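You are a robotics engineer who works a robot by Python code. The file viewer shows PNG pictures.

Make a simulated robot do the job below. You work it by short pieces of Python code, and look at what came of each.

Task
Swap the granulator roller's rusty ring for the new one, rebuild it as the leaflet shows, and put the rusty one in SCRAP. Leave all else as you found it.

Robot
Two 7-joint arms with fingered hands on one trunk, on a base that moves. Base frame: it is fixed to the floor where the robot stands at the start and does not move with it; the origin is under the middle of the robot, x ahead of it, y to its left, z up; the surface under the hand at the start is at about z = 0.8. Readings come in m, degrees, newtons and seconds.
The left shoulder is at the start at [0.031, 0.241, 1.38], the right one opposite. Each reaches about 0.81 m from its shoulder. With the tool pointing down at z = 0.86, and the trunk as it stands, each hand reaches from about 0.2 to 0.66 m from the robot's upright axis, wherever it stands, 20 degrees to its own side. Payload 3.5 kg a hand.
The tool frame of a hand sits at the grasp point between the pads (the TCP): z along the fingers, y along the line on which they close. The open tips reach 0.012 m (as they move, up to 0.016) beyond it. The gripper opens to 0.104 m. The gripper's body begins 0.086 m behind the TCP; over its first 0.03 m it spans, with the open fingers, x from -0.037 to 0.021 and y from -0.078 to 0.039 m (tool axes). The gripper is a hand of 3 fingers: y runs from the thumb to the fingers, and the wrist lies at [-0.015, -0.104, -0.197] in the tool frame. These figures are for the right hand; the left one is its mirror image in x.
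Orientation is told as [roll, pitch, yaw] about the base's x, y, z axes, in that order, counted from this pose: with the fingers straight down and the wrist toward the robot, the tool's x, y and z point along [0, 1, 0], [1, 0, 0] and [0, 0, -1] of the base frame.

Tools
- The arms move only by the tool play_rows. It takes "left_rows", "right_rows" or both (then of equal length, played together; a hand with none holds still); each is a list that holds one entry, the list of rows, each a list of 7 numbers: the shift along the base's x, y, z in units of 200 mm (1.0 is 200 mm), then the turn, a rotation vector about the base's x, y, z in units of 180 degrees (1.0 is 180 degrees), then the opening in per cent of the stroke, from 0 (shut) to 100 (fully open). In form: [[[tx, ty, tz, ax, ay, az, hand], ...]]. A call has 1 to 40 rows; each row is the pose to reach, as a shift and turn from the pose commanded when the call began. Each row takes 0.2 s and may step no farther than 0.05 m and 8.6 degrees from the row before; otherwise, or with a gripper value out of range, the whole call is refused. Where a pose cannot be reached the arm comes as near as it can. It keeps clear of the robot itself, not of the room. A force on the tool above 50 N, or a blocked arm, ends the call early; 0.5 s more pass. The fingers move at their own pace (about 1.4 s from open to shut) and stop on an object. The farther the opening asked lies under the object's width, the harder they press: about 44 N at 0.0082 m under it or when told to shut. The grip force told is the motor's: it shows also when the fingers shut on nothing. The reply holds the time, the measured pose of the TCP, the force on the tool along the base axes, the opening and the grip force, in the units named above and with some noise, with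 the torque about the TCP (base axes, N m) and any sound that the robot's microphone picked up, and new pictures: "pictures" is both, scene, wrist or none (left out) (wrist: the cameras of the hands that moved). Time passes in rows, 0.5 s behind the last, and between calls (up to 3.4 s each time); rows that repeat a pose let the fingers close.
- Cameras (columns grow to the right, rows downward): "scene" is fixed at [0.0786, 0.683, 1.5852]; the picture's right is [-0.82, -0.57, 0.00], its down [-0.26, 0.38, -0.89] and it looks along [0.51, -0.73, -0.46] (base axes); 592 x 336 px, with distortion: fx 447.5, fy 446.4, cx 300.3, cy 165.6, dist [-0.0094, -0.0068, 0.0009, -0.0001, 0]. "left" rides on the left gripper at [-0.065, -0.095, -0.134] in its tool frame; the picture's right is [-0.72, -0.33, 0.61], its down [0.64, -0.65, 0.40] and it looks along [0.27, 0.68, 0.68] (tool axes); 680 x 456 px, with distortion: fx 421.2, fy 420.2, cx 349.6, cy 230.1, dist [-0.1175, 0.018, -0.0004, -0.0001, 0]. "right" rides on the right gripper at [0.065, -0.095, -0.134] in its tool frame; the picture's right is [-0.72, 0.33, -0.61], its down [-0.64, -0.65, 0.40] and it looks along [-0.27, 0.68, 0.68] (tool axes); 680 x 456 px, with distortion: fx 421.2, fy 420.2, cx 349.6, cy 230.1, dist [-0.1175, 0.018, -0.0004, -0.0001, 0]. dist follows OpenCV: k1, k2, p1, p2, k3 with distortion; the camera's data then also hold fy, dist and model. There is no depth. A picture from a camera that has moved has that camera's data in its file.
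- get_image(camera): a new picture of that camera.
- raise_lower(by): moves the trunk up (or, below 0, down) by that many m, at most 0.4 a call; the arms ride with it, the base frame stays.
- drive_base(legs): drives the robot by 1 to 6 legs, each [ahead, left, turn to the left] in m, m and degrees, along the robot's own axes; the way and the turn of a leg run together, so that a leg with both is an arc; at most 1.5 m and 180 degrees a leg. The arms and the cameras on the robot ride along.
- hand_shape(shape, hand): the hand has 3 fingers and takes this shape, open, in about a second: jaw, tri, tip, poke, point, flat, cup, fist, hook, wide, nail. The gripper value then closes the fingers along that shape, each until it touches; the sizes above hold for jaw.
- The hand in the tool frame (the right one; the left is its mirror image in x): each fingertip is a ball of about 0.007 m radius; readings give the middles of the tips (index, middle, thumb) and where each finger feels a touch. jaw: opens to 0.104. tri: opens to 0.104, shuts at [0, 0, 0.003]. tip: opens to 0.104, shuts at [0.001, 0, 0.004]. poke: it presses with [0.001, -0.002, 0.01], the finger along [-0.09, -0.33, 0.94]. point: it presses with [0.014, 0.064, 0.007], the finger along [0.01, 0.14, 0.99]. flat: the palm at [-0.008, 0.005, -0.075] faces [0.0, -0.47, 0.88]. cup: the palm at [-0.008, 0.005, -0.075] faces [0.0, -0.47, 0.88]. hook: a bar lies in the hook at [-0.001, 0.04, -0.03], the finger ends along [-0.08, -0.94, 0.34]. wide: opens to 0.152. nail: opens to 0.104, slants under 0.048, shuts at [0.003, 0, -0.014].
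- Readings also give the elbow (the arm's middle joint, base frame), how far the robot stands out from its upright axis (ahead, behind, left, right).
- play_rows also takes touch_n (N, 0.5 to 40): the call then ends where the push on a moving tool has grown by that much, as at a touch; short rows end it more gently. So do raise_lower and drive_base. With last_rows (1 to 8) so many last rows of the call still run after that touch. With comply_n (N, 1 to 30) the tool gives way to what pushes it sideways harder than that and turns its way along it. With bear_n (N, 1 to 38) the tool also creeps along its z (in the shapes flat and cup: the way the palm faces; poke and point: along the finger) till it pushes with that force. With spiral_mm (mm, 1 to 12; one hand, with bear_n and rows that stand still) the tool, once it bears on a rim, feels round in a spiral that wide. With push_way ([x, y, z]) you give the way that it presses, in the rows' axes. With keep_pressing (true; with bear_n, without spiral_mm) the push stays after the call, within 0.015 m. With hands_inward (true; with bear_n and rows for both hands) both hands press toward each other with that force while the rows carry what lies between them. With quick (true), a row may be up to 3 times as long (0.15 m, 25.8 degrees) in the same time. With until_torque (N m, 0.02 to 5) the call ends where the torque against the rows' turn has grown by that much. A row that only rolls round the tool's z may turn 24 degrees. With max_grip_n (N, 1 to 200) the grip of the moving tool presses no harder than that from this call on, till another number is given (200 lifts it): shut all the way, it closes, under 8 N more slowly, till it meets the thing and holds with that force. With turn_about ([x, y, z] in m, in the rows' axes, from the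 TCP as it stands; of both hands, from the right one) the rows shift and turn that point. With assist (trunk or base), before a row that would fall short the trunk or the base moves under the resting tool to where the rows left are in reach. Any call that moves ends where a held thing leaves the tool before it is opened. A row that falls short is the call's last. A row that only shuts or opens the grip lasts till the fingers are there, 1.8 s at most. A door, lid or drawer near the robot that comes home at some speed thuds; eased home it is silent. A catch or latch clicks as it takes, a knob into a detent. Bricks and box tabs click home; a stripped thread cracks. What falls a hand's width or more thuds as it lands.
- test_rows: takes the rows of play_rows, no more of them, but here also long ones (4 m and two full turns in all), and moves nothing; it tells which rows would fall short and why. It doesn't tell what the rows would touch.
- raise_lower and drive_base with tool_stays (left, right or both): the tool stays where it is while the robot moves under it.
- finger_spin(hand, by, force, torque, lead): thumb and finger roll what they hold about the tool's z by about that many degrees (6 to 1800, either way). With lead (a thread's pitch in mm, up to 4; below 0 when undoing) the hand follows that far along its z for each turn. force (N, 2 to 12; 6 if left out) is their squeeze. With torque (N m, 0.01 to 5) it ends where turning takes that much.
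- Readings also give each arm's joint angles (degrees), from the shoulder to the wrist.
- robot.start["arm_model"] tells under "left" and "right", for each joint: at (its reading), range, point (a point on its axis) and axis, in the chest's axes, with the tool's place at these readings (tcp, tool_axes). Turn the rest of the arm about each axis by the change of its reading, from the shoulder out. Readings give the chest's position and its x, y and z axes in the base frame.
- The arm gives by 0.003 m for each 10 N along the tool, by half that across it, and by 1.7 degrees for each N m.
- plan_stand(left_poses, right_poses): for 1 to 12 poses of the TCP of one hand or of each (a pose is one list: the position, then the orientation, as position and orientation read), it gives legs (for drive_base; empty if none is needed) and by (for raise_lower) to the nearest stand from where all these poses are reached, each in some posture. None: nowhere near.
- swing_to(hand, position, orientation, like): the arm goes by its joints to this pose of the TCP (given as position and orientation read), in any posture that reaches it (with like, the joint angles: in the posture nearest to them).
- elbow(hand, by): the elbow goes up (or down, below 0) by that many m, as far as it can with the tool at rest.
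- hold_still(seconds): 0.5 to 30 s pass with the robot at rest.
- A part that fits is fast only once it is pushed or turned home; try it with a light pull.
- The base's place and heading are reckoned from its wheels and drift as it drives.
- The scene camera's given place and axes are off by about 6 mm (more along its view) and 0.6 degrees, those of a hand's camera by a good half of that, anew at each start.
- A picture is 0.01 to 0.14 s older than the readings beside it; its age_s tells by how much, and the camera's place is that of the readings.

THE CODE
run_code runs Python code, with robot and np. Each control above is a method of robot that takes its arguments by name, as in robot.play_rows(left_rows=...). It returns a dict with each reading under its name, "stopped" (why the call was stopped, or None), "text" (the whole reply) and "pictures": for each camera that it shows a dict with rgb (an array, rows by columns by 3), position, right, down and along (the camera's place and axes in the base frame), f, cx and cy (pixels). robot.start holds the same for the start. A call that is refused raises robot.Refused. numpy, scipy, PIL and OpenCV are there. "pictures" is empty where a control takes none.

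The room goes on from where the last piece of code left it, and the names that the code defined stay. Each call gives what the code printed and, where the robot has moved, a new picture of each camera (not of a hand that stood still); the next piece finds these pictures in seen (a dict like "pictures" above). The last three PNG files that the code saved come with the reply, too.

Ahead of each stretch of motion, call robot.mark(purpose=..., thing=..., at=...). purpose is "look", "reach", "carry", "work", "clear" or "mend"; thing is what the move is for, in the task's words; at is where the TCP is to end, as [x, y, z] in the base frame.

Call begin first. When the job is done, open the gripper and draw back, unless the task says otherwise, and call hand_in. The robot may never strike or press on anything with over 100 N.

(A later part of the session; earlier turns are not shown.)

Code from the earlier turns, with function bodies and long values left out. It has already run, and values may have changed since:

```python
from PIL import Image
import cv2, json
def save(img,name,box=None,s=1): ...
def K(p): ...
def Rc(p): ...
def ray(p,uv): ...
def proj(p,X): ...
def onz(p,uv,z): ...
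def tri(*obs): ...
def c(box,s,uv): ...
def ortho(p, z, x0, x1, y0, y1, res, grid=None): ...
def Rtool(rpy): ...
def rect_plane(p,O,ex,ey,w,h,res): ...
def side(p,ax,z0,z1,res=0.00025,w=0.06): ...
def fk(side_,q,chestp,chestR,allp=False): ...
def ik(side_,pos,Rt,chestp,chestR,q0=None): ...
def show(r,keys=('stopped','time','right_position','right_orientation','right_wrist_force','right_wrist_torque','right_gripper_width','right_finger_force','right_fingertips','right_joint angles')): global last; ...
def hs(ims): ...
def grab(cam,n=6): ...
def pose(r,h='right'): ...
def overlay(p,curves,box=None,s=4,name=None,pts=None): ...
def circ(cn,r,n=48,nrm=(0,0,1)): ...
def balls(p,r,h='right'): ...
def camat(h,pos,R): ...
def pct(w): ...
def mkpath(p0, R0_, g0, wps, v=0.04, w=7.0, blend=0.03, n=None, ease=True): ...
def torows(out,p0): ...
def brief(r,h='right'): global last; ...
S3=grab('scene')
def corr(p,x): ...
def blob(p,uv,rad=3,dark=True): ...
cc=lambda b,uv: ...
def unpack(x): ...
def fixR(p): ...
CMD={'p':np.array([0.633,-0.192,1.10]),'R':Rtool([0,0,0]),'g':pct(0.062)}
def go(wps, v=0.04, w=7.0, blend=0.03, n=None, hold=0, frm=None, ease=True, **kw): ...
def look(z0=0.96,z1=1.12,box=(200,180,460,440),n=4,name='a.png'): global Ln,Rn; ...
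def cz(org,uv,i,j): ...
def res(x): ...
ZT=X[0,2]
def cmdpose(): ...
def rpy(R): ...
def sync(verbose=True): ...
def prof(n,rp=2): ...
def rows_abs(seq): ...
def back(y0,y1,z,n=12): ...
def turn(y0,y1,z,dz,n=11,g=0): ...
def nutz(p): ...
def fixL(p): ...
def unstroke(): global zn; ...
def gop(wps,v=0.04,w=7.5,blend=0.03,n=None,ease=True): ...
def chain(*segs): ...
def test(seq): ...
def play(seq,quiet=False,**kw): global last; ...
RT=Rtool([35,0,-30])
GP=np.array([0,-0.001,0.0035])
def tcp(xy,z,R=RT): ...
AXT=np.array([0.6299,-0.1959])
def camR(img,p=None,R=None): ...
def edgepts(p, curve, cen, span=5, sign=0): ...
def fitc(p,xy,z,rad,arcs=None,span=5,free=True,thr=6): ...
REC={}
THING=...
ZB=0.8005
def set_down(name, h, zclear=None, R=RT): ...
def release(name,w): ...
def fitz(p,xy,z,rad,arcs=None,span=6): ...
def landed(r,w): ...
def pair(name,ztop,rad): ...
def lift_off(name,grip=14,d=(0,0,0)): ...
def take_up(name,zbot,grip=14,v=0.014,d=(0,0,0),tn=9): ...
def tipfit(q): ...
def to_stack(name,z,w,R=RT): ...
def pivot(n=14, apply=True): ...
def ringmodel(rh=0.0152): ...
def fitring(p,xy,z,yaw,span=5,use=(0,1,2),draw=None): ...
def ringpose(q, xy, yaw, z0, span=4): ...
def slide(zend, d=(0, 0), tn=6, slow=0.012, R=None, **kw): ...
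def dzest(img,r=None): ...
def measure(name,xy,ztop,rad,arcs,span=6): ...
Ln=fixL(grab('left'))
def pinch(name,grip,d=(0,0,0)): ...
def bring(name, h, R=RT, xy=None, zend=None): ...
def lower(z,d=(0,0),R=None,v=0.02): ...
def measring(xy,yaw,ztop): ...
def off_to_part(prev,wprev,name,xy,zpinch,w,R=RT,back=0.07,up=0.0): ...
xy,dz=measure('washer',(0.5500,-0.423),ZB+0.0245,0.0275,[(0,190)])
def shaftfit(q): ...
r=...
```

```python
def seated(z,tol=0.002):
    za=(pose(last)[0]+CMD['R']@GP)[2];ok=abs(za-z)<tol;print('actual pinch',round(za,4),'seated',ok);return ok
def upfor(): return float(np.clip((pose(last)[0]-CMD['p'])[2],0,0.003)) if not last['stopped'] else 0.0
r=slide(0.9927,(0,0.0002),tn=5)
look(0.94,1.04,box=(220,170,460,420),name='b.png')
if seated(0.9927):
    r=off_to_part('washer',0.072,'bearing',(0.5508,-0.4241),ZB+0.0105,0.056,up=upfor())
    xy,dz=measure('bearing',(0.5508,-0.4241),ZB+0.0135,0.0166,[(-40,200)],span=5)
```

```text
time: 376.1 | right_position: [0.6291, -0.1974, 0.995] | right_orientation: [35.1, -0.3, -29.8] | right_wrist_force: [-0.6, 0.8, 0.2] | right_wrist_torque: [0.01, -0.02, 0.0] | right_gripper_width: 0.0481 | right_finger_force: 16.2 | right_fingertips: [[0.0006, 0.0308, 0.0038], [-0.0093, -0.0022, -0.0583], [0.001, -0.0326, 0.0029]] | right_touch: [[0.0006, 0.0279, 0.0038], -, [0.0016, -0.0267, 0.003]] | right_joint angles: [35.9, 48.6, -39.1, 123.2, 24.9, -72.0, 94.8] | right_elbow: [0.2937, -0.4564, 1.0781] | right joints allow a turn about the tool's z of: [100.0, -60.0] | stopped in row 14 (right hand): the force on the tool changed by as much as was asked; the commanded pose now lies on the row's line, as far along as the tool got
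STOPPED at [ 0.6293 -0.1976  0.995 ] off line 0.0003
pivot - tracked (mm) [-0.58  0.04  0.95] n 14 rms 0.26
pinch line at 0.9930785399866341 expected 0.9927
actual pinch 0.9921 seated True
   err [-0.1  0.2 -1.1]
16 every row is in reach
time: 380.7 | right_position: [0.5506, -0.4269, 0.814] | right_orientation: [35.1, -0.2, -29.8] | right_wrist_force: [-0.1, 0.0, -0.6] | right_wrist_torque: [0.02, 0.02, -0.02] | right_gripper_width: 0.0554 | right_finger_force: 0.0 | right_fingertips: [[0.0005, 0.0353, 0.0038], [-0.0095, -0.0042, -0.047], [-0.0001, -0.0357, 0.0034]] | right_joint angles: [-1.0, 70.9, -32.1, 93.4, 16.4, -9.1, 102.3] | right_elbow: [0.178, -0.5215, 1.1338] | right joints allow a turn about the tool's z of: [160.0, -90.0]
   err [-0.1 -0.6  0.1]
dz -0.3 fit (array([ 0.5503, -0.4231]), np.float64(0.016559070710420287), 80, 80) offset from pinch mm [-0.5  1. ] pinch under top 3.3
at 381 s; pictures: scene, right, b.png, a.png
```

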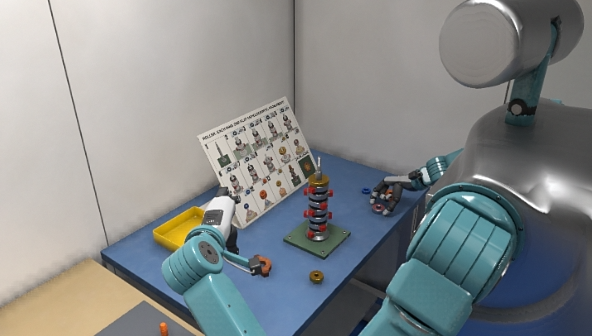

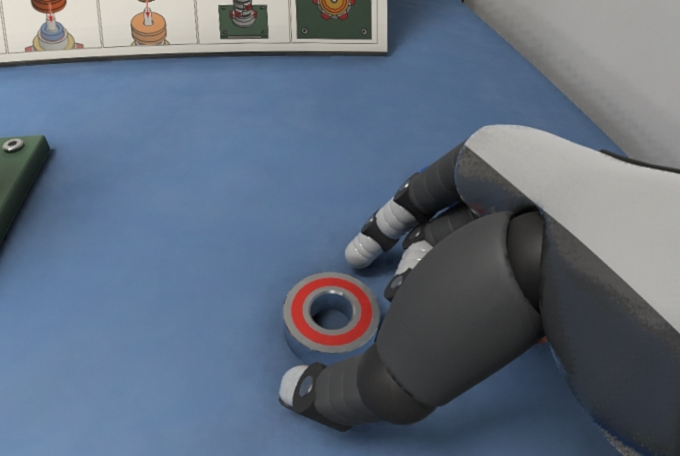

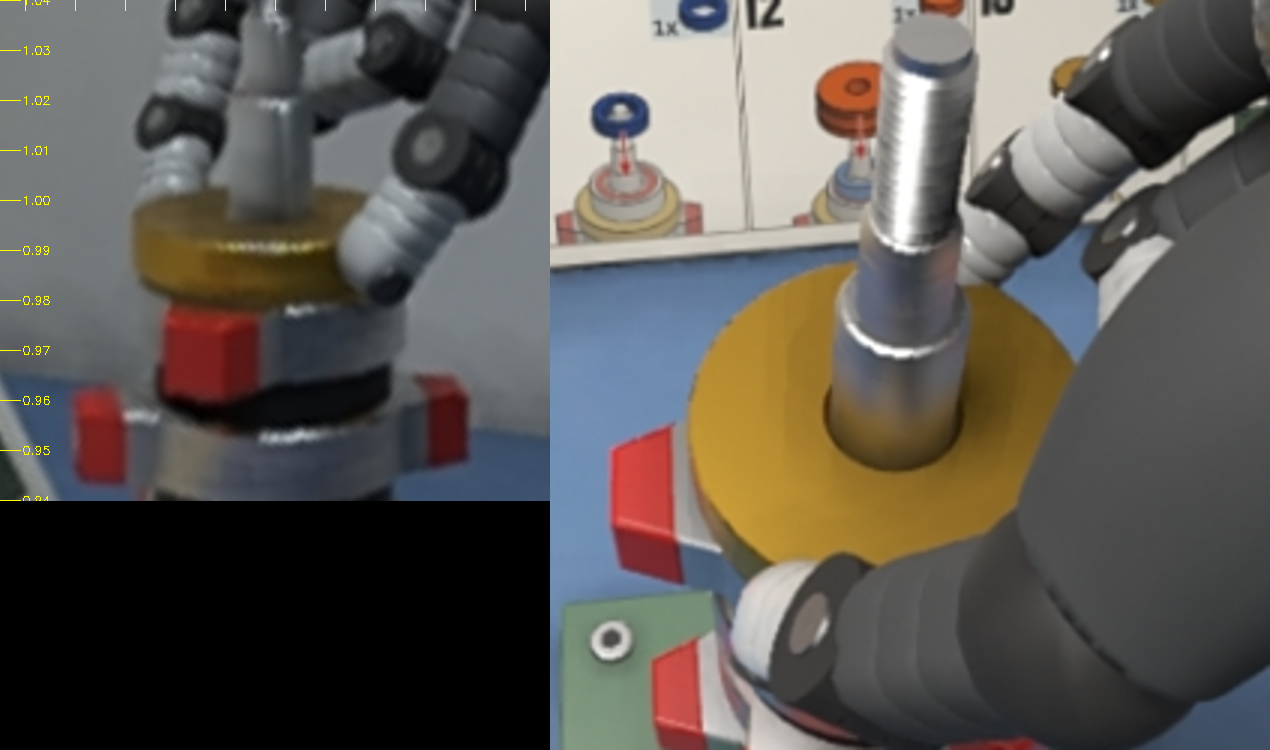

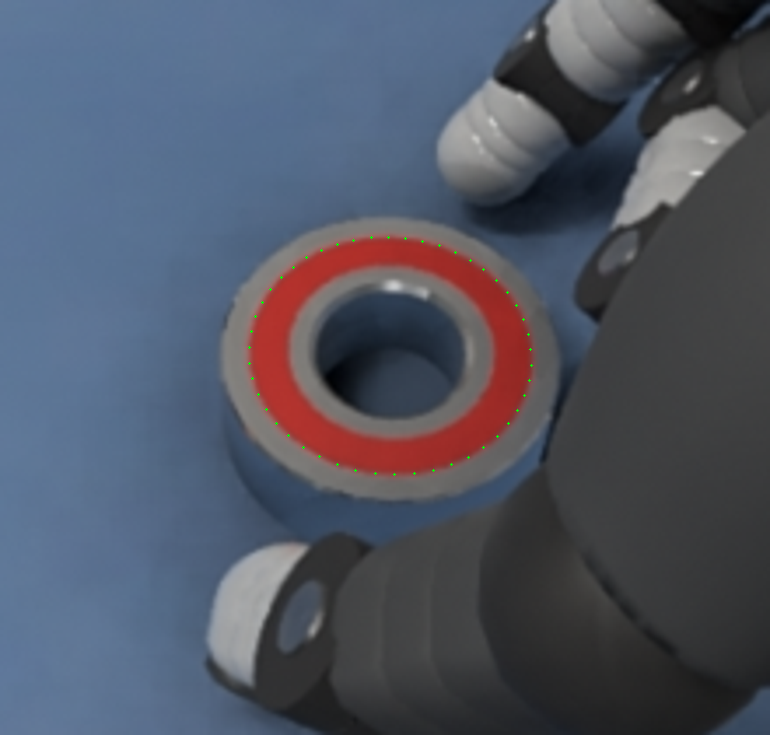

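```python
if pinch('bearing',14,(-0.0003,0.0007,-0.0004)):
    r=bring('bearing',0.0098,RT,zend=1.0063)
    q=camR(grab('right'));o=fitc(q,AXT,ZT+0.0235,0.0166,[(-40,170)],span=5);print('in hand',o)
    if r['right_finger_force']>4 and np.linalg.norm(o[0]-AXT)<0.003:
        r=lower(1.0358,AXT-o[0]+[-0.0005,0],v=0.016)
        look(0.96,1.08,box=(220,170,460,420));q=camR(Rn)
        print(tipfit(q),fitc(q,AXT,1.0395,0.0166,[(20,330)],span=4),dzest(grab('right',1)))
```

```text
time: 382.9 | right_position: [0.5492, -0.4258, 0.8126] | right_orientation: [35.1, -0.2, -29.8] | right_wrist_force: [0.1, 0.2, -0.1] | right_mean force: [0.05, 0.23, 0.23] | right_wrist_torque: [0.01, 0.02, 0.01] | right_gripper_width: 0.0332 | right_finger_force: 13.6 | right_fingertips: [[0.0002, 0.0228, 0.0034], [-0.0086, -0.0039, -0.056], [-0.0006, -0.0254, 0.0035]] | right_touch: [[0.0001, 0.0195, 0.0038], -, [0.0004, -0.0194, 0.0039]] | right_joint angles: [-1.5, 70.8, -31.7, 93.6, 16.1, -9.3, 102.4] | right_elbow: [0.1759, -0.5198, 1.1348] | right joints allow a turn about the tool's z of: [160.0, -90.0]
   err [-1.2 -0.2 -0.9]
14 every row is in reach
time: 386.1 | right_position: [0.6306, -0.1974, 1.0851] | right_orientation: [34.9, -0.1, -29.8] | right_wrist_force: [-0.8, -0.1, -0.9] | right_wrist_torque: [0.0, 0.02, 0.01] | right_gripper_width: 0.0327 | right_finger_force: 14.6 | right_fingertips: [[0.0002, 0.0228, 0.0034], [-0.0084, -0.0032, -0.0578], [-0.0006, -0.0254, 0.0035]] | right_touch: [[-0.0004, 0.0182, 0.0037], -, [-0.0002, -0.0205, 0.0034]] | right_joint angles: [47.7, 47.7, -34.6, 127.0, 36.2, -85.5, 92.8] | right_elbow: [0.3301, -0.4544, 1.1067] | right joints allow a turn about the tool's z of: [90.0, -60.0]
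   err [ 0.8  0.7 -0.3]
in hand (array([ 0.6294, -0.1962]), np.float64(0.01655867613512728), 60, 70)
time: 387.5 | right_position: [0.6281, -0.1978, 1.0384] | right_orientation: [35.0, 0.0, -29.7] | right_wrist_force: [-0.4, -0.3, -0.4] | right_wrist_torque: [0.01, 0.02, 0.01] | right_gripper_width: 0.0327 | right_finger_force: 13.9 | right_fingertips: [[0.0002, 0.0228, 0.0034], [-0.0084, -0.0032, -0.0578], [-0.0006, -0.0254, 0.0035]] | right_touch: [[-0.0005, 0.0194, 0.0035], -, [0.0005, -0.0201, 0.0028]] | right_joint angles: [40.5, 48.2, -36.2, 125.7, 30.2, -78.6, 93.4] | right_elbow: [0.3093, -0.4531, 1.0904] | right joints allow a turn about the tool's z of: [90.0, -50.0]
   err [-1.7  0.  -0.3]
(array([ 0.6305, -0.1947]), np.float64(0.004734463252563411), 59, 120) (array([ 0.6295, -0.1959]), np.float64(0.016566768057800406), 94, 104) -0.00033811029568386886
at 387 s; pictures: scene, right, a.png
```

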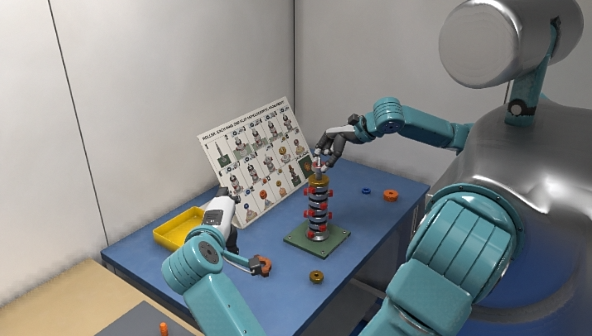

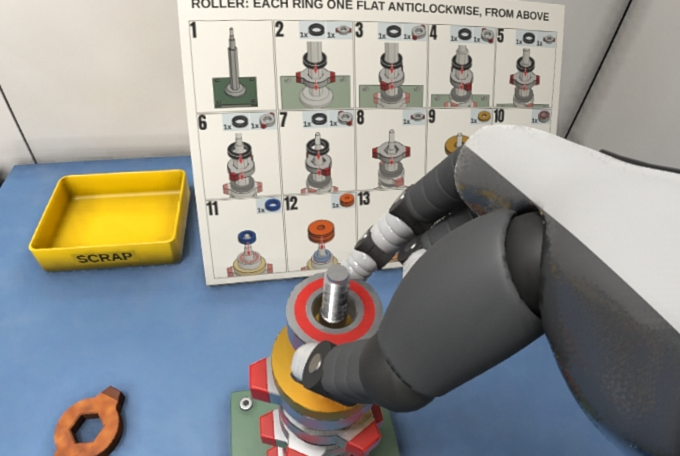

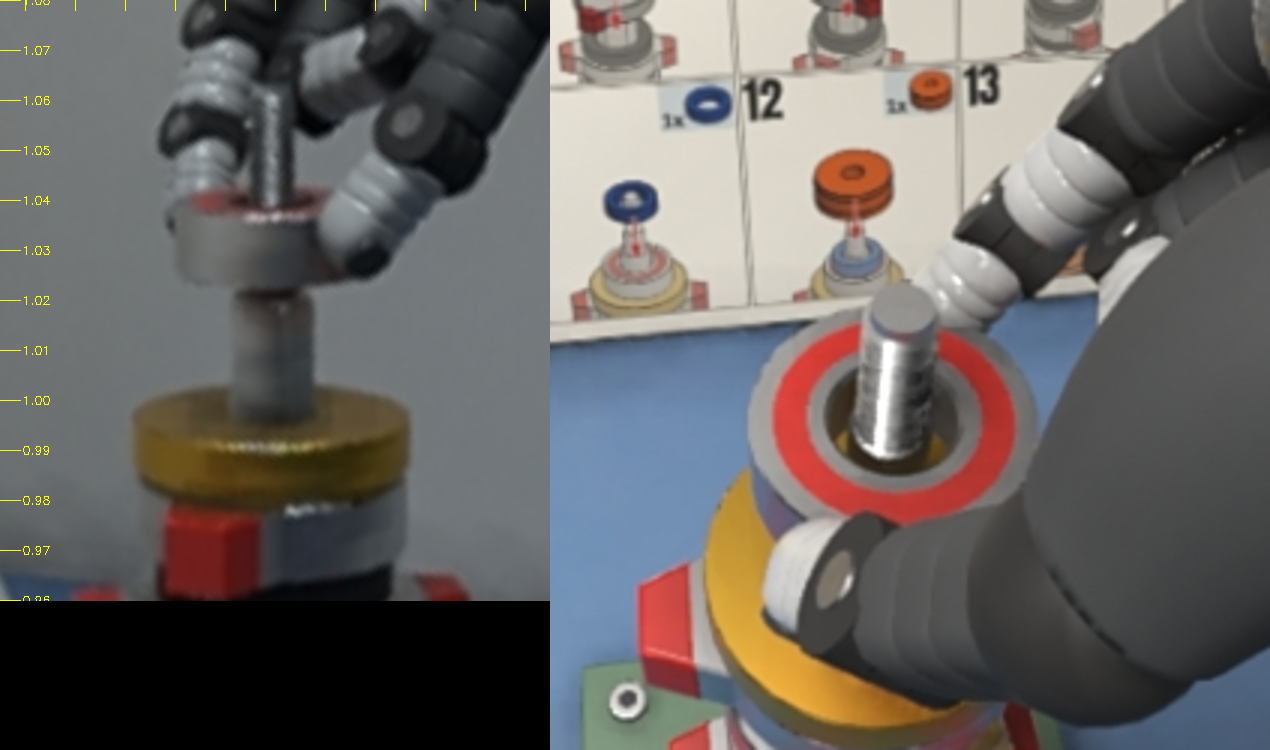

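```python
r=slide(1.0066,(0.0004,0.0003),tn=5)
look(0.94,1.04,box=(220,170,460,420),name='b.png')
print(fitc(REC['blue']['free'],(0.6345,-0.504),ZB+0.0105,0.009,span=5))
if seated(1.0066):
    r=off_to_part('bearing',0.056,'blue',(0.6345,-0.504),ZB+0.0115,0.044,up=upfor())
    xy,dz=measure('blue',(0.6345,-0.504),ZB+0.0105,0.009,None,span=5)
```

```text
time: 390.5 | right_position: [0.6294, -0.1977, 1.01] | right_orientation: [35.0, 0.0, -29.7] | right_wrist_force: [0.0, -1.0, 2.4] | right_wrist_torque: [0.01, -0.05, 0.03] | right_gripper_width: 0.0335 | right_finger_force: 13.9 | right_fingertips: [[0.0002, 0.0228, 0.0034], [-0.0084, -0.0032, -0.0578], [-0.0006, -0.0254, 0.0035]] | right_touch: [[-0.0008, 0.0186, 0.0037], -, [0.0003, -0.0197, 0.0031]] | right_joint angles: [36.6, 47.9, -37.2, 124.1, 26.4, -74.5, 93.5] | right_elbow: [0.2967, -0.4534, 1.08] | right joints allow a turn about the tool's z of: [90.0, -50.0] | stopped in row 12 (right hand): the force on the tool changed by as much as was asked; the commanded pose now lies on the row's line, as far along as the tool got
STOPPED at [ 0.6302 -0.1975  1.01  ] off line 0.0008
pivot - tracked (mm) [-0.52 -0.2  -0.62] n 14 rms 0.26
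pinch line at 1.0065157371178868 expected 1.0066
(array([ 0.6337, -0.5036]), np.float64(0.008900899506248366), 104, 120)
actual pinch 1.0071 seated True
   err [-0.8  0.   0.2]
18 every row is in reach
time: 395.6 | right_position: [0.6336, -0.507, 0.8151] | right_orientation: [35.0, 0.0, -29.7] | right_wrist_force: [-0.2, -0.2, -0.6] | right_wrist_torque: [0.0, 0.02, -0.03] | right_gripper_width: 0.0446 | right_finger_force: 0.0 | right_fingertips: [[0.0004, 0.0293, 0.0039], [-0.0086, -0.0042, -0.0476], [0.0002, -0.0299, 0.0027]] | right_joint angles: [21.3, 55.7, -27.4, 59.0, 102.1, -24.9, 0.5] | right_elbow: [0.2398, -0.4807, 1.0819] | right joints allow a turn about the tool's z of: [0.0, 0.0]
   err [-0.8 -0.8  0.2]
dz -0.4 fit (array([ 0.6317, -0.5039]), np.float64(0.008723583297270972), 109, 120) offset from pinch mm [-2.8  0.1] pinch under top -0.6
at 396 s; pictures: scene, right, b.png, a.png
```

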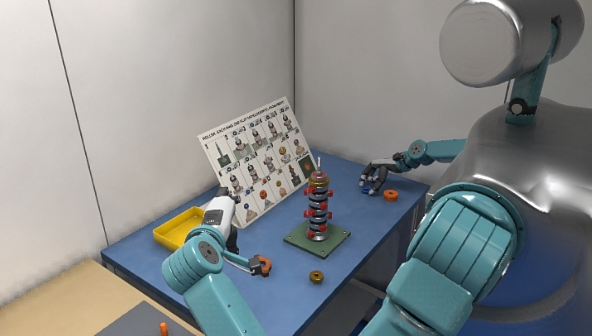

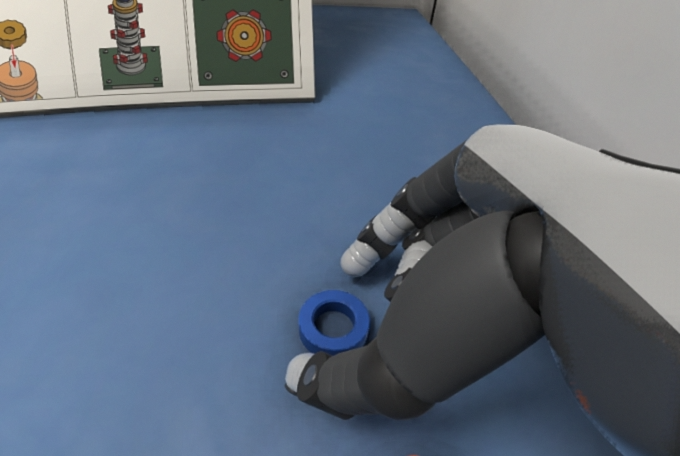

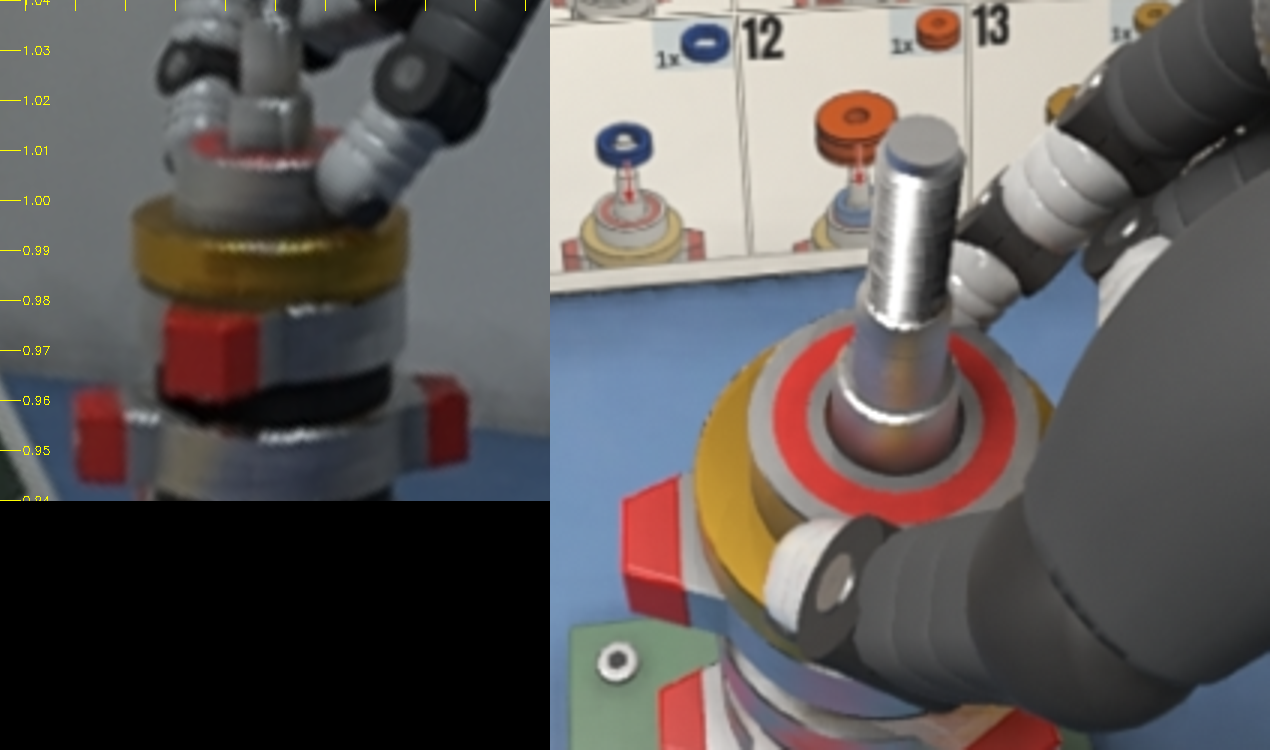

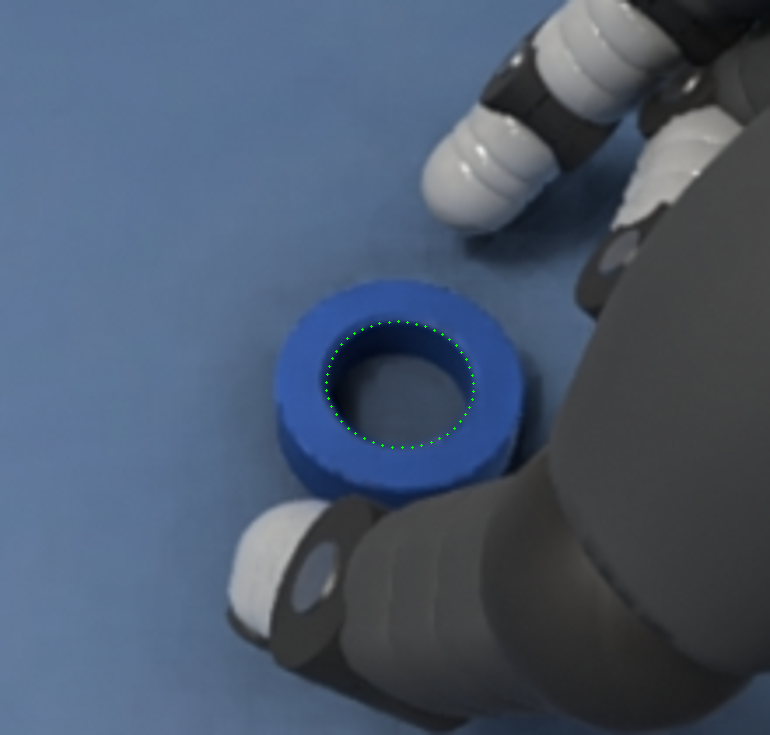

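```python
p=CMD['p'].copy()
r=play([(p+[-0.001,0.0002,-0.0012*k],RT,CMD['g']) for k in range(1,6)],touch_n=2.5)
if r['stopped']: CMD['p'][:2]=p[:2]+[-0.001,0.0002];pivot()
xy,dz=measure('blue',(0.6335,-0.504),ZB+0.0100,0.0088,None,span=5);print(CMD['p']+RT@GP)
```

```text
time: 396.9 | right_position: [0.6326, -0.5056, 0.8113] | right_orientation: [35.0, 0.0, -29.7] | right_wrist_force: [-0.2, 0.1, 0.2] | right_wrist_torque: [0.01, -0.02, -0.01] | right_gripper_width: 0.0447 | right_finger_force: 0.1 | right_fingertips: [[0.0004, 0.0293, 0.0039], [-0.0086, -0.0042, -0.0476], [0.0002, -0.0299, 0.0027]] | right_touch: [-, -, [-0.0055, -0.032, 0.0117]] | right_joint angles: [20.9, 55.5, -27.0, 58.9, 102.4, -24.9, -0.1] | right_elbow: [0.2387, -0.4825, 1.0832] | right joints allow a turn about the tool's z of: [0.0, 0.0] | stopped in row 4 (right hand): the force on the tool changed by as much as was asked; the commanded pose now lies on the row's line, as far along as the tool got
STOPPED at [ 0.6334 -0.506   0.8113] off line 0.0009
pivot - tracked (mm) [-0.4  -0.08  1.29] n 14 rms 0.27
dz -0.7 fit (array([ 0.6336, -0.5037]), np.float64(0.008772031157425555), 103, 120) offset from pinch mm [0.1 0.1] pinch under top 1.4
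[ 0.6335 -0.5038  0.8097]
at 397 s; pictures: scene, a.png
```

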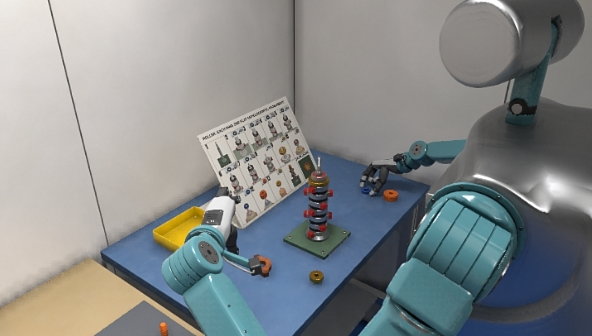

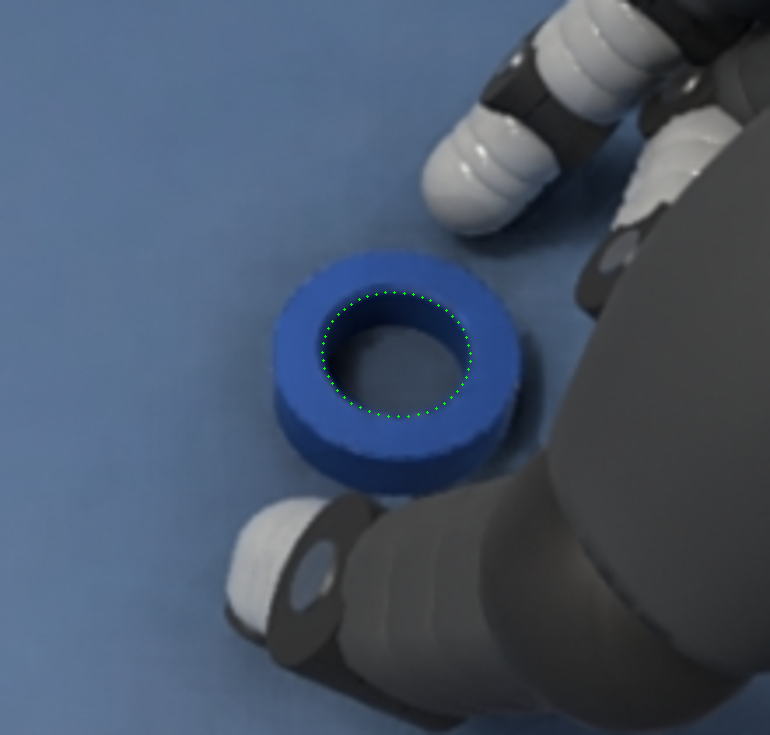

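```python
if pinch('blue',11,(0,0,0.0002)):
    r=bring('blue',0.0088,RT,zend=1.019)
    look(0.98,1.11,box=(220,200,440,420));q=camR(Rn)
    o=fitc(q,AXT,ZT+0.0195,0.0088,None,span=6);print('in hand',o)
```

```text
time: 398.8 | right_position: [0.6326, -0.5057, 0.8113] | right_orientation: [35.0, 0.0, -29.7] | right_wrist_force: [0.1, -0.3, 0.9] | right_mean force: [0.04, 0.31, 1.03] | right_wrist_torque: [0.02, 0.02, 0.04] | right_gripper_width: 0.0254 | right_finger_force: 5.4 | right_fingertips: [[-0.0004, 0.0184, 0.0039], [-0.0089, -0.0033, -0.0538], [0.0008, -0.0222, 0.0034]] | right_touch: [[-0.0003, 0.0139, 0.0037], -, [-0.0011, -0.0162, 0.0031]] | right_joint angles: [20.9, 55.5, -27.0, 58.9, 102.5, -24.8, -0.1] | right_elbow: [0.2387, -0.4825, 1.0832] | right joints allow a turn about the tool's z of: [0.0, 0.0]
   err [-0.8  0.3 -1.5]
15 every row is in reach
time: 400.7 | right_position: [0.6339, -0.4271, 0.9486] | right_orientation: [34.8, -0.3, -29.8] | right_wrist_force: [-0.7, -0.3, -0.4] | right_wrist_torque: [-0.01, -0.03, -0.03] | right_gripper_width: 0.004 | right_finger_force: 0.0 | right_fingertips: [[0.001, 0.0101, 0.0054], [-0.0078, -0.0036, -0.0478], [-0.0002, -0.0125, 0.002]] | right_joint angles: [20.4, 75.5, -31.2, 98.2, 59.5, -28.9, 66.9] | right_elbow: [0.2113, -0.5296, 1.1727] | right joints allow a turn about the tool's z of: [140.0, -10.0] | stopped in row 7 (right hand): the held thing left the tool; the commanded pose is now the measured one
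STOPPED at [ 0.6324 -0.4264  0.9479] off line 0.0018
Traceback (most recent call last):
  File "code79", line 5, in <module>
    o=fitc(q,AXT,ZT+0.0195,0.0088,None,span=6);print('in hand',o)
  File "code35", line 24, in fitc
    s_=least_squares(f,np.r_[xy,rad],loss='cauchy',x_scale=0.001);xy=s_.x[:2]
  File "code35", line 23, in <lambda>
    f=lambda x:(np.linalg.norm(W-x[:2],axis=1)-(x[2] if free else rad))/0.0002
                               ~^~~~~~
ValueError: operands could not be broadcast together with shapes (0,) (2,)
at 402 s; pictures: scene, right, a.png
```

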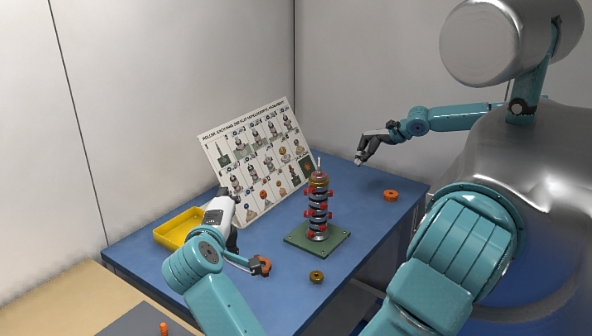

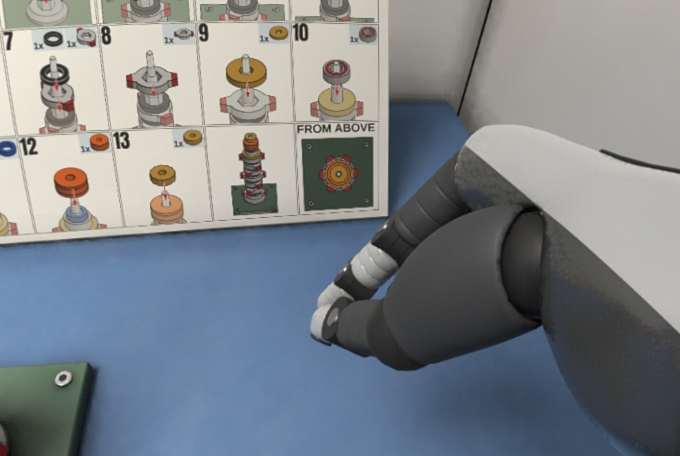

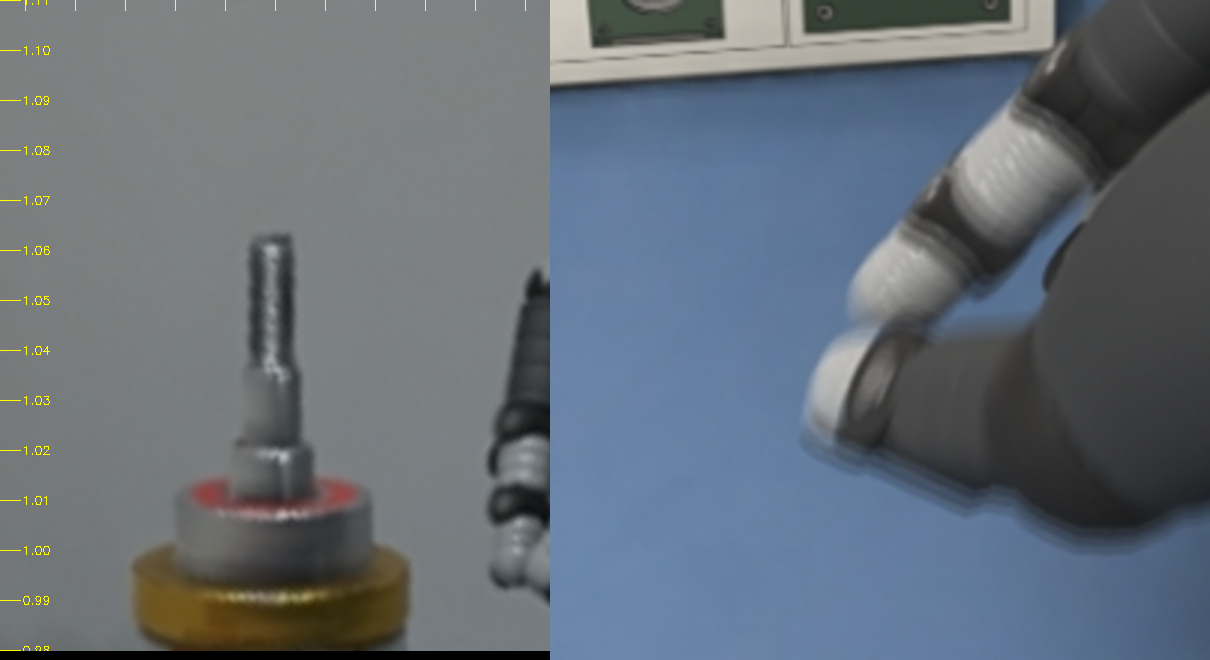

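```python
print(last['text'])
S5=grab('scene',8);Rs=grab('right',4);Ls=grab('left',4)
save(S5['rgb'],'a.png',(270,120,470,280),6)
d=np.abs(S5['rgb'].astype(int)-S3['rgb'].astype(int)).sum(2)
save(Ls['rgb'],'b.png',(400,100,680,400),4)
save(S5['rgb'],'c.png',None,2.2)
```

```text
time: 400.7
left_position: [0.5992, 0.1591, 1.061]
left_orientation: [-10.0, -40.2, -49.9]
left_wrist_force: [0.7, -0.8, 0.3]
left_wrist_torque: [-0.01, -0.02, 0.01]
left_gripper_width: 0.1038
left_finger_force: 0.1
left_shape: jaw
left_fingertips: [[-0.0061, 0.058, 0.0037], [0.0119, 0.0598, 0.0038], [0.0004, -0.0593, 0.0014]]
left_joint angles: [20.8, 26.6, 1.1, 111.3, 84.2, -65.3, -34.3]
left_elbow: [0.2628, 0.3745, 1.0017]
right_position: [0.6339, -0.4271, 0.9486]
right_orientation: [34.8, -0.3, -29.8]
right_wrist_force: [-0.7, -0.3, -0.4]
right_wrist_torque: [-0.01, -0.03, -0.03]
right_gripper_width: 0.004
right_finger_force: 0.0
right_shape: tip
right_fingertips: [[0.001, 0.0101, 0.0054], [-0.0078, -0.0036, -0.0478], [-0.0002, -0.0125, 0.002]]
right_joint angles: [20.4, 75.5, -31.2, 98.2, 59.5, -28.9, 66.9]
right_elbow: [0.2113, -0.5296, 1.1727]
right joints allow a turn about the tool's z of: [140.0, -10.0]
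trunk travel left (down, up): [-0.348, 0.406]
robot x, y, heading: [0.1132, -0.0035, -0.1]
stands out: [0.549, 0.24, 0.441, 0.594]
chest position: [0.1447, -0.0014, 1.2542]
chest axes: [[0.9957, 0.001, -0.0922], [-0.001, 1.0, 0.0002], [0.0922, -0.0001, 0.9957]]
stopped in row 7 (right hand): the held thing left the tool; the commanded pose is now the measured one
at 405 s; pictures: a.png, b.png, c.png
```

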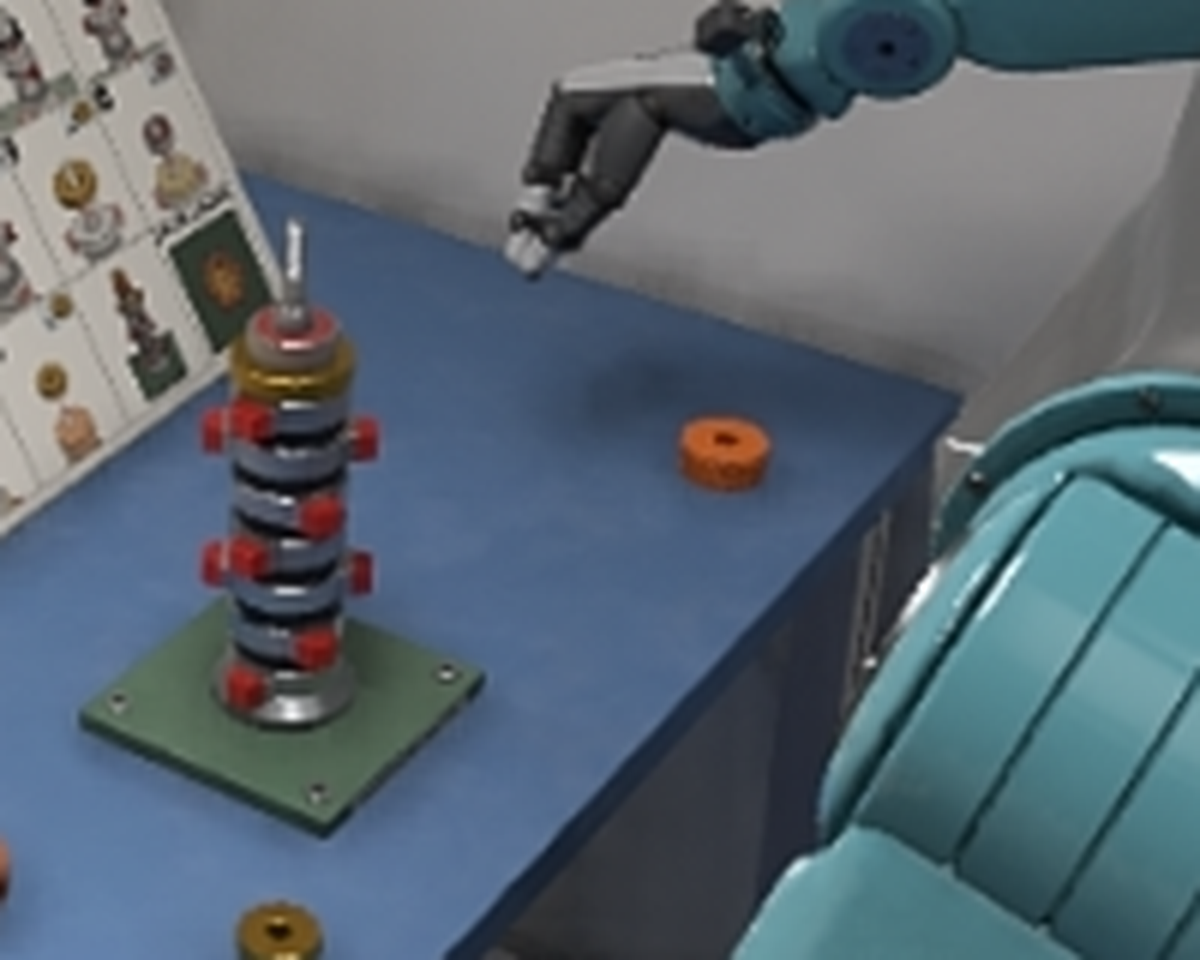

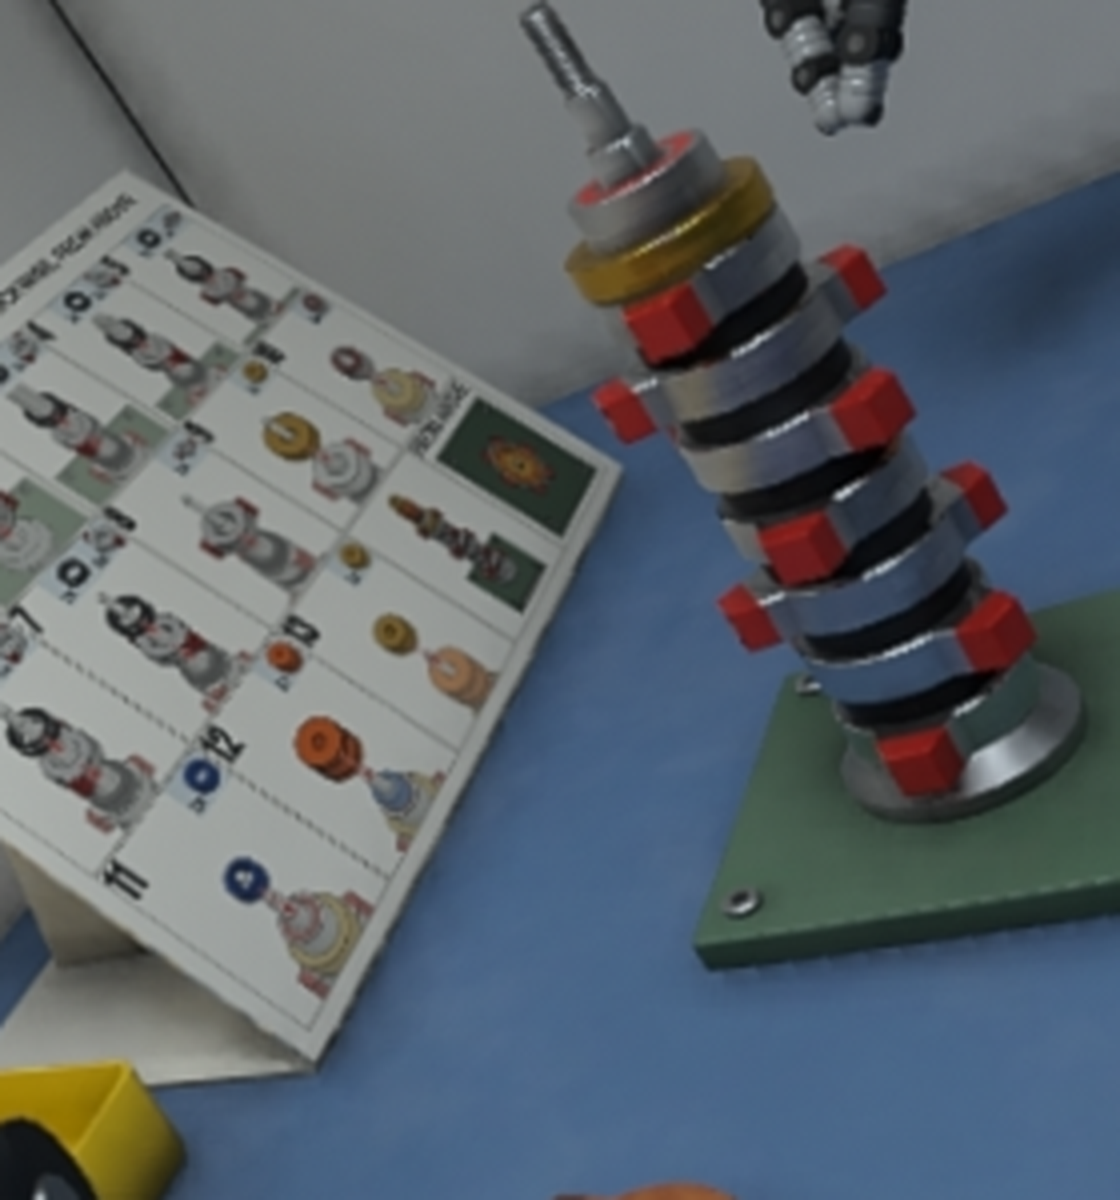

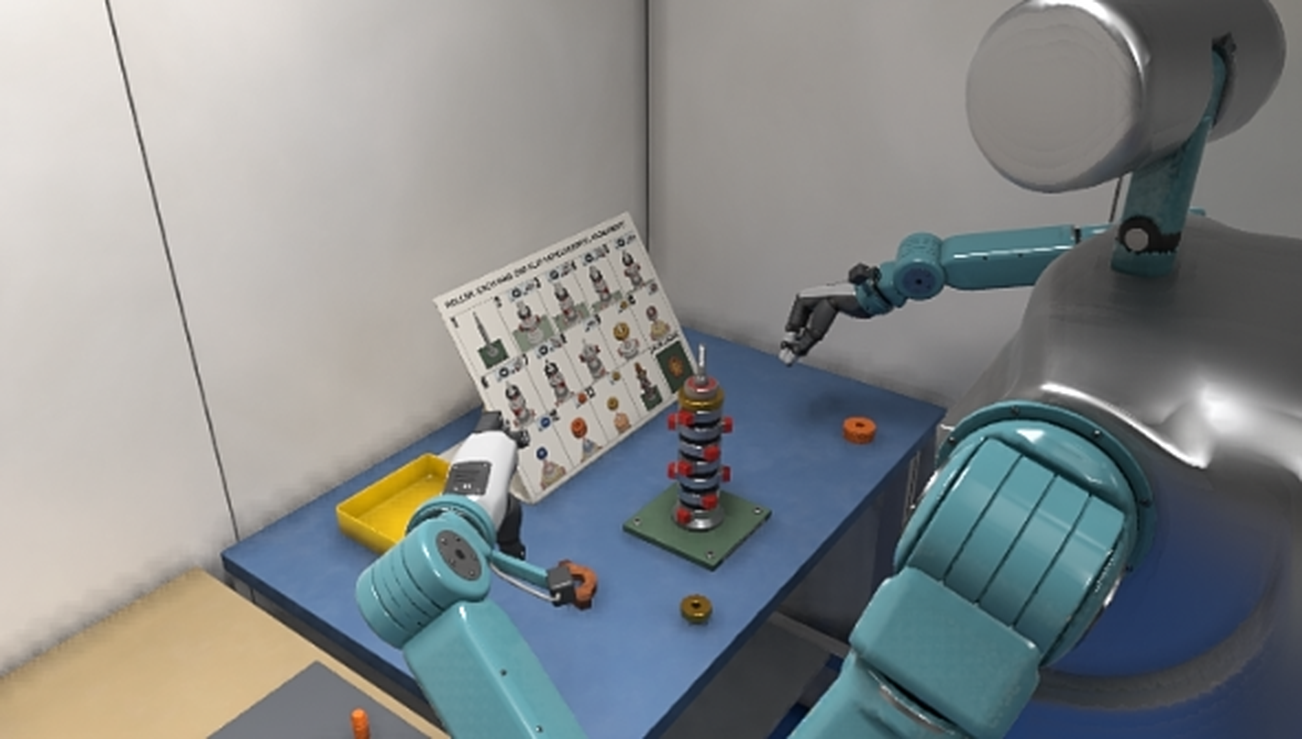

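```python
def blue_mask(rgb):
    a=rgb.astype(float);return (a[...,2]-a[...,0])/(a[...,2]+a[...,0]+10)
def stretch(rgb,g=0.6): return (255*(rgb/255.)**g).astype(np.uint8)
Image.fromarray(np.vstack([np.hstack([Rn['rgb'],Rs['rgb']]),np.hstack([Ln['rgb'],Ls['rgb']])])).save('a.png')
m=np.clip((blue_mask(S5['rgb'])-0.2)*500,0,255).astype(np.uint8)
Image.fromarray(cv2.resize(np.hstack([stretch(S5['rgb'])[120:,200:500],np.dstack([m]*3)[120:,200:500]]),None,fx=2.5,fy=2.5,interpolation=cv2.INTER_CUBIC)).save('b.png')
print({k:v.get('age_s') for k,v in seen.items()})
d=np.abs(seen['scene']['rgb'].astype(int)-S5['rgb'].astype(int)).sum(2) if 'scene' in seen else None
if d is not None: print(np.argwhere(cv2.blur(d.astype(np.float32),(3,3))>40)[:30])
```

```text
{'scene': 0.109, 'right': 0.104, 'left': 0.112}
[[140 368]
 [141 368]
 [141 369]
 [142 368]
 [142 369]
 [143 367]
 [143 368]
 [143 369]
 [144 366]
 [144 367]
 [144 368]
 [145 366]
 [145 367]
 [145 368]
 [146 365]
 [146 366]
 [146 367]
 [146 368]
 [147 364]
 [147 365]
 [147 366]
 [147 367]
 [147 368]
 [148 364]
 [148 365]
 [148 366]
 [148 367]
 [149 364]
 [149 365]
 [149 366]]
at 405 s; pictures: a.png, b.png
```

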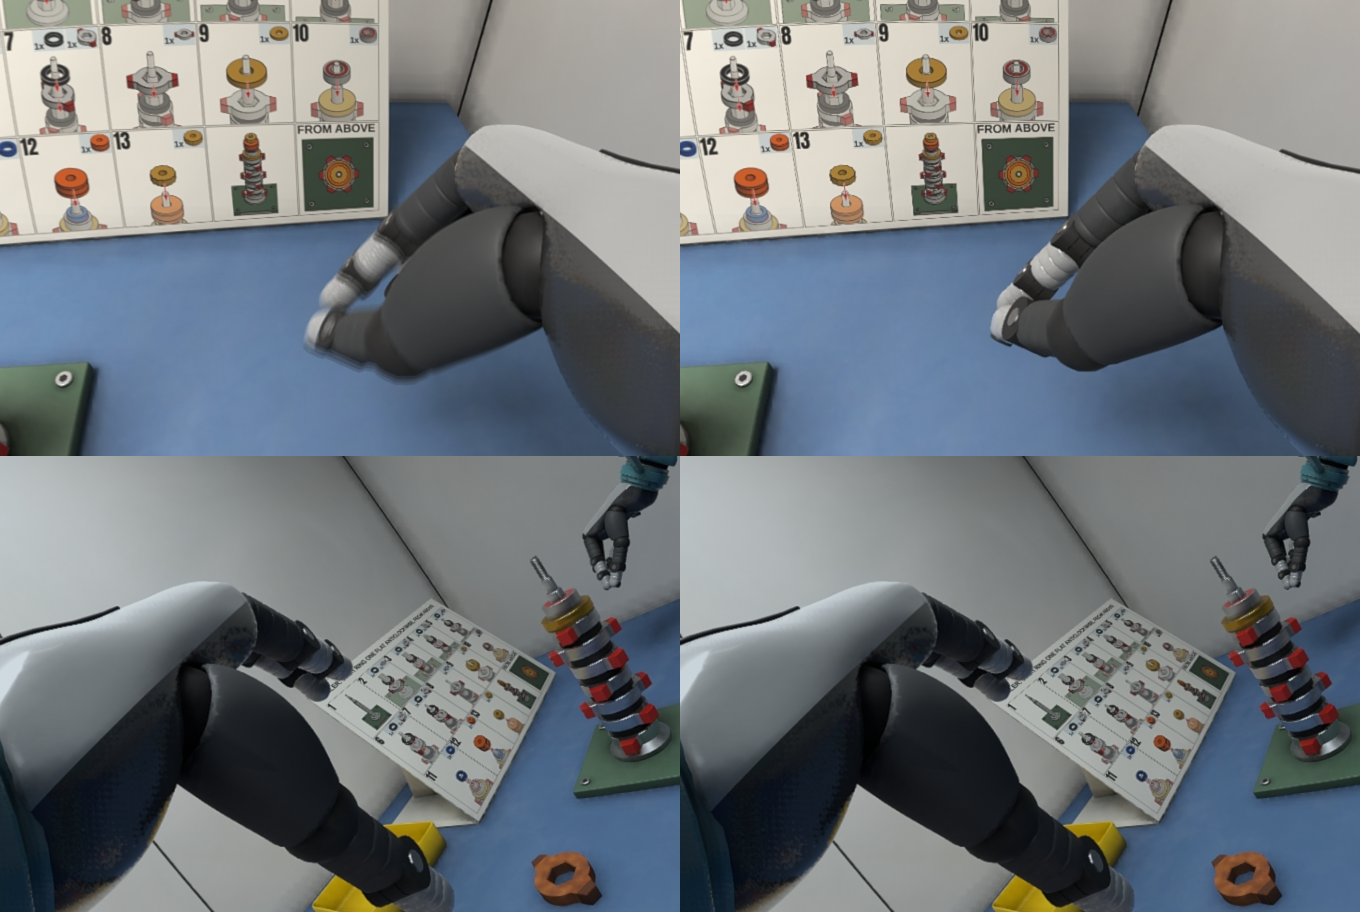

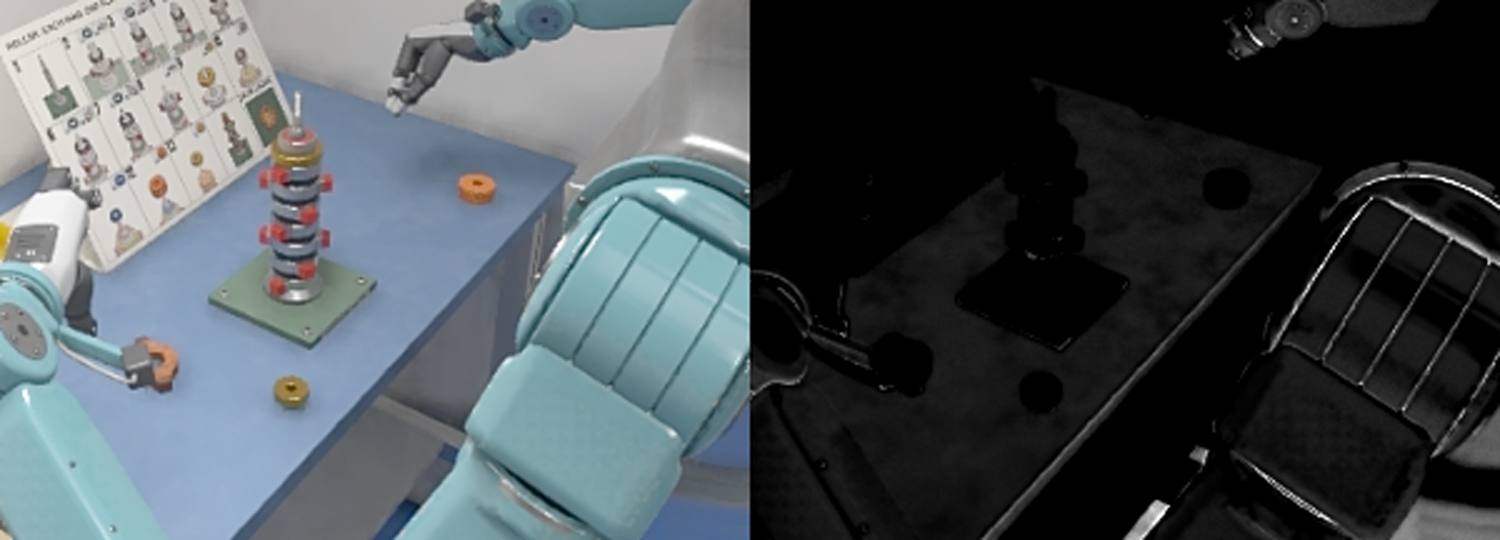

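```python
r=robot.hold_still(seconds=0.5);print([l for l in r['text'].split('\n') if not l.startswith('left_')]);last=r
S6=grab('scene',10);Ls=grab('left',6)
a=np.array(Image.fromarray(stretch(Ls['rgb'],0.55)).crop((570,0,680,140)).resize((660,840),Image.BICUBIC))
b=np.array(Image.fromarray(stretch(S6['rgb'],0.55)).crop((345,110,435,170)).resize((720,480),Image.BICUBIC))
Image.fromarray(hs([a,b])).save('a.png')
save(stretch(S6['rgb'],0.5),'b.png',(280,170,592,336),4.5)
```

```text
['time: 405.8', 'right_position: [0.6338, -0.427, 0.9483]', 'right_orientation: [34.7, -0.3, -29.8]', 'right_wrist_force: [0.1, 0.1, -0.7]', 'right_mean force: [-0.17, -0.01, -0.12]', 'right_wrist_torque: [-0.04, 0.01, 0.0]', 'right_gripper_width: 0.0', 'right_finger_force: 11.1', 'right_shape: tip', 'right_fingertips: [[0.0017, 0.0028, 0.0044], [-0.0082, -0.0019, -0.0586], [-0.0003, -0.0068, 0.0037]]', 'right_joint angles: [20.4, 75.4, -31.2, 98.1, 59.5, -28.9, 66.9]', 'right_elbow: [0.2141, -0.5318, 1.1727]', 'trunk travel left (down, up): [-0.348, 0.406]', 'robot x, y, heading: [0.1132, -0.0034, -0.1]', 'stands out: [0.541, 0.24, 0.441, 0.593]', 'chest position: [0.1446, -0.0011, 1.2542]', 'chest axes: [[0.9957, 0.0011, -0.0921], [-0.0011, 1.0, 0.0], [0.0921, 0.0001, 0.9957]]']
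at 406 s; pictures: scene, a.png, b.png
```

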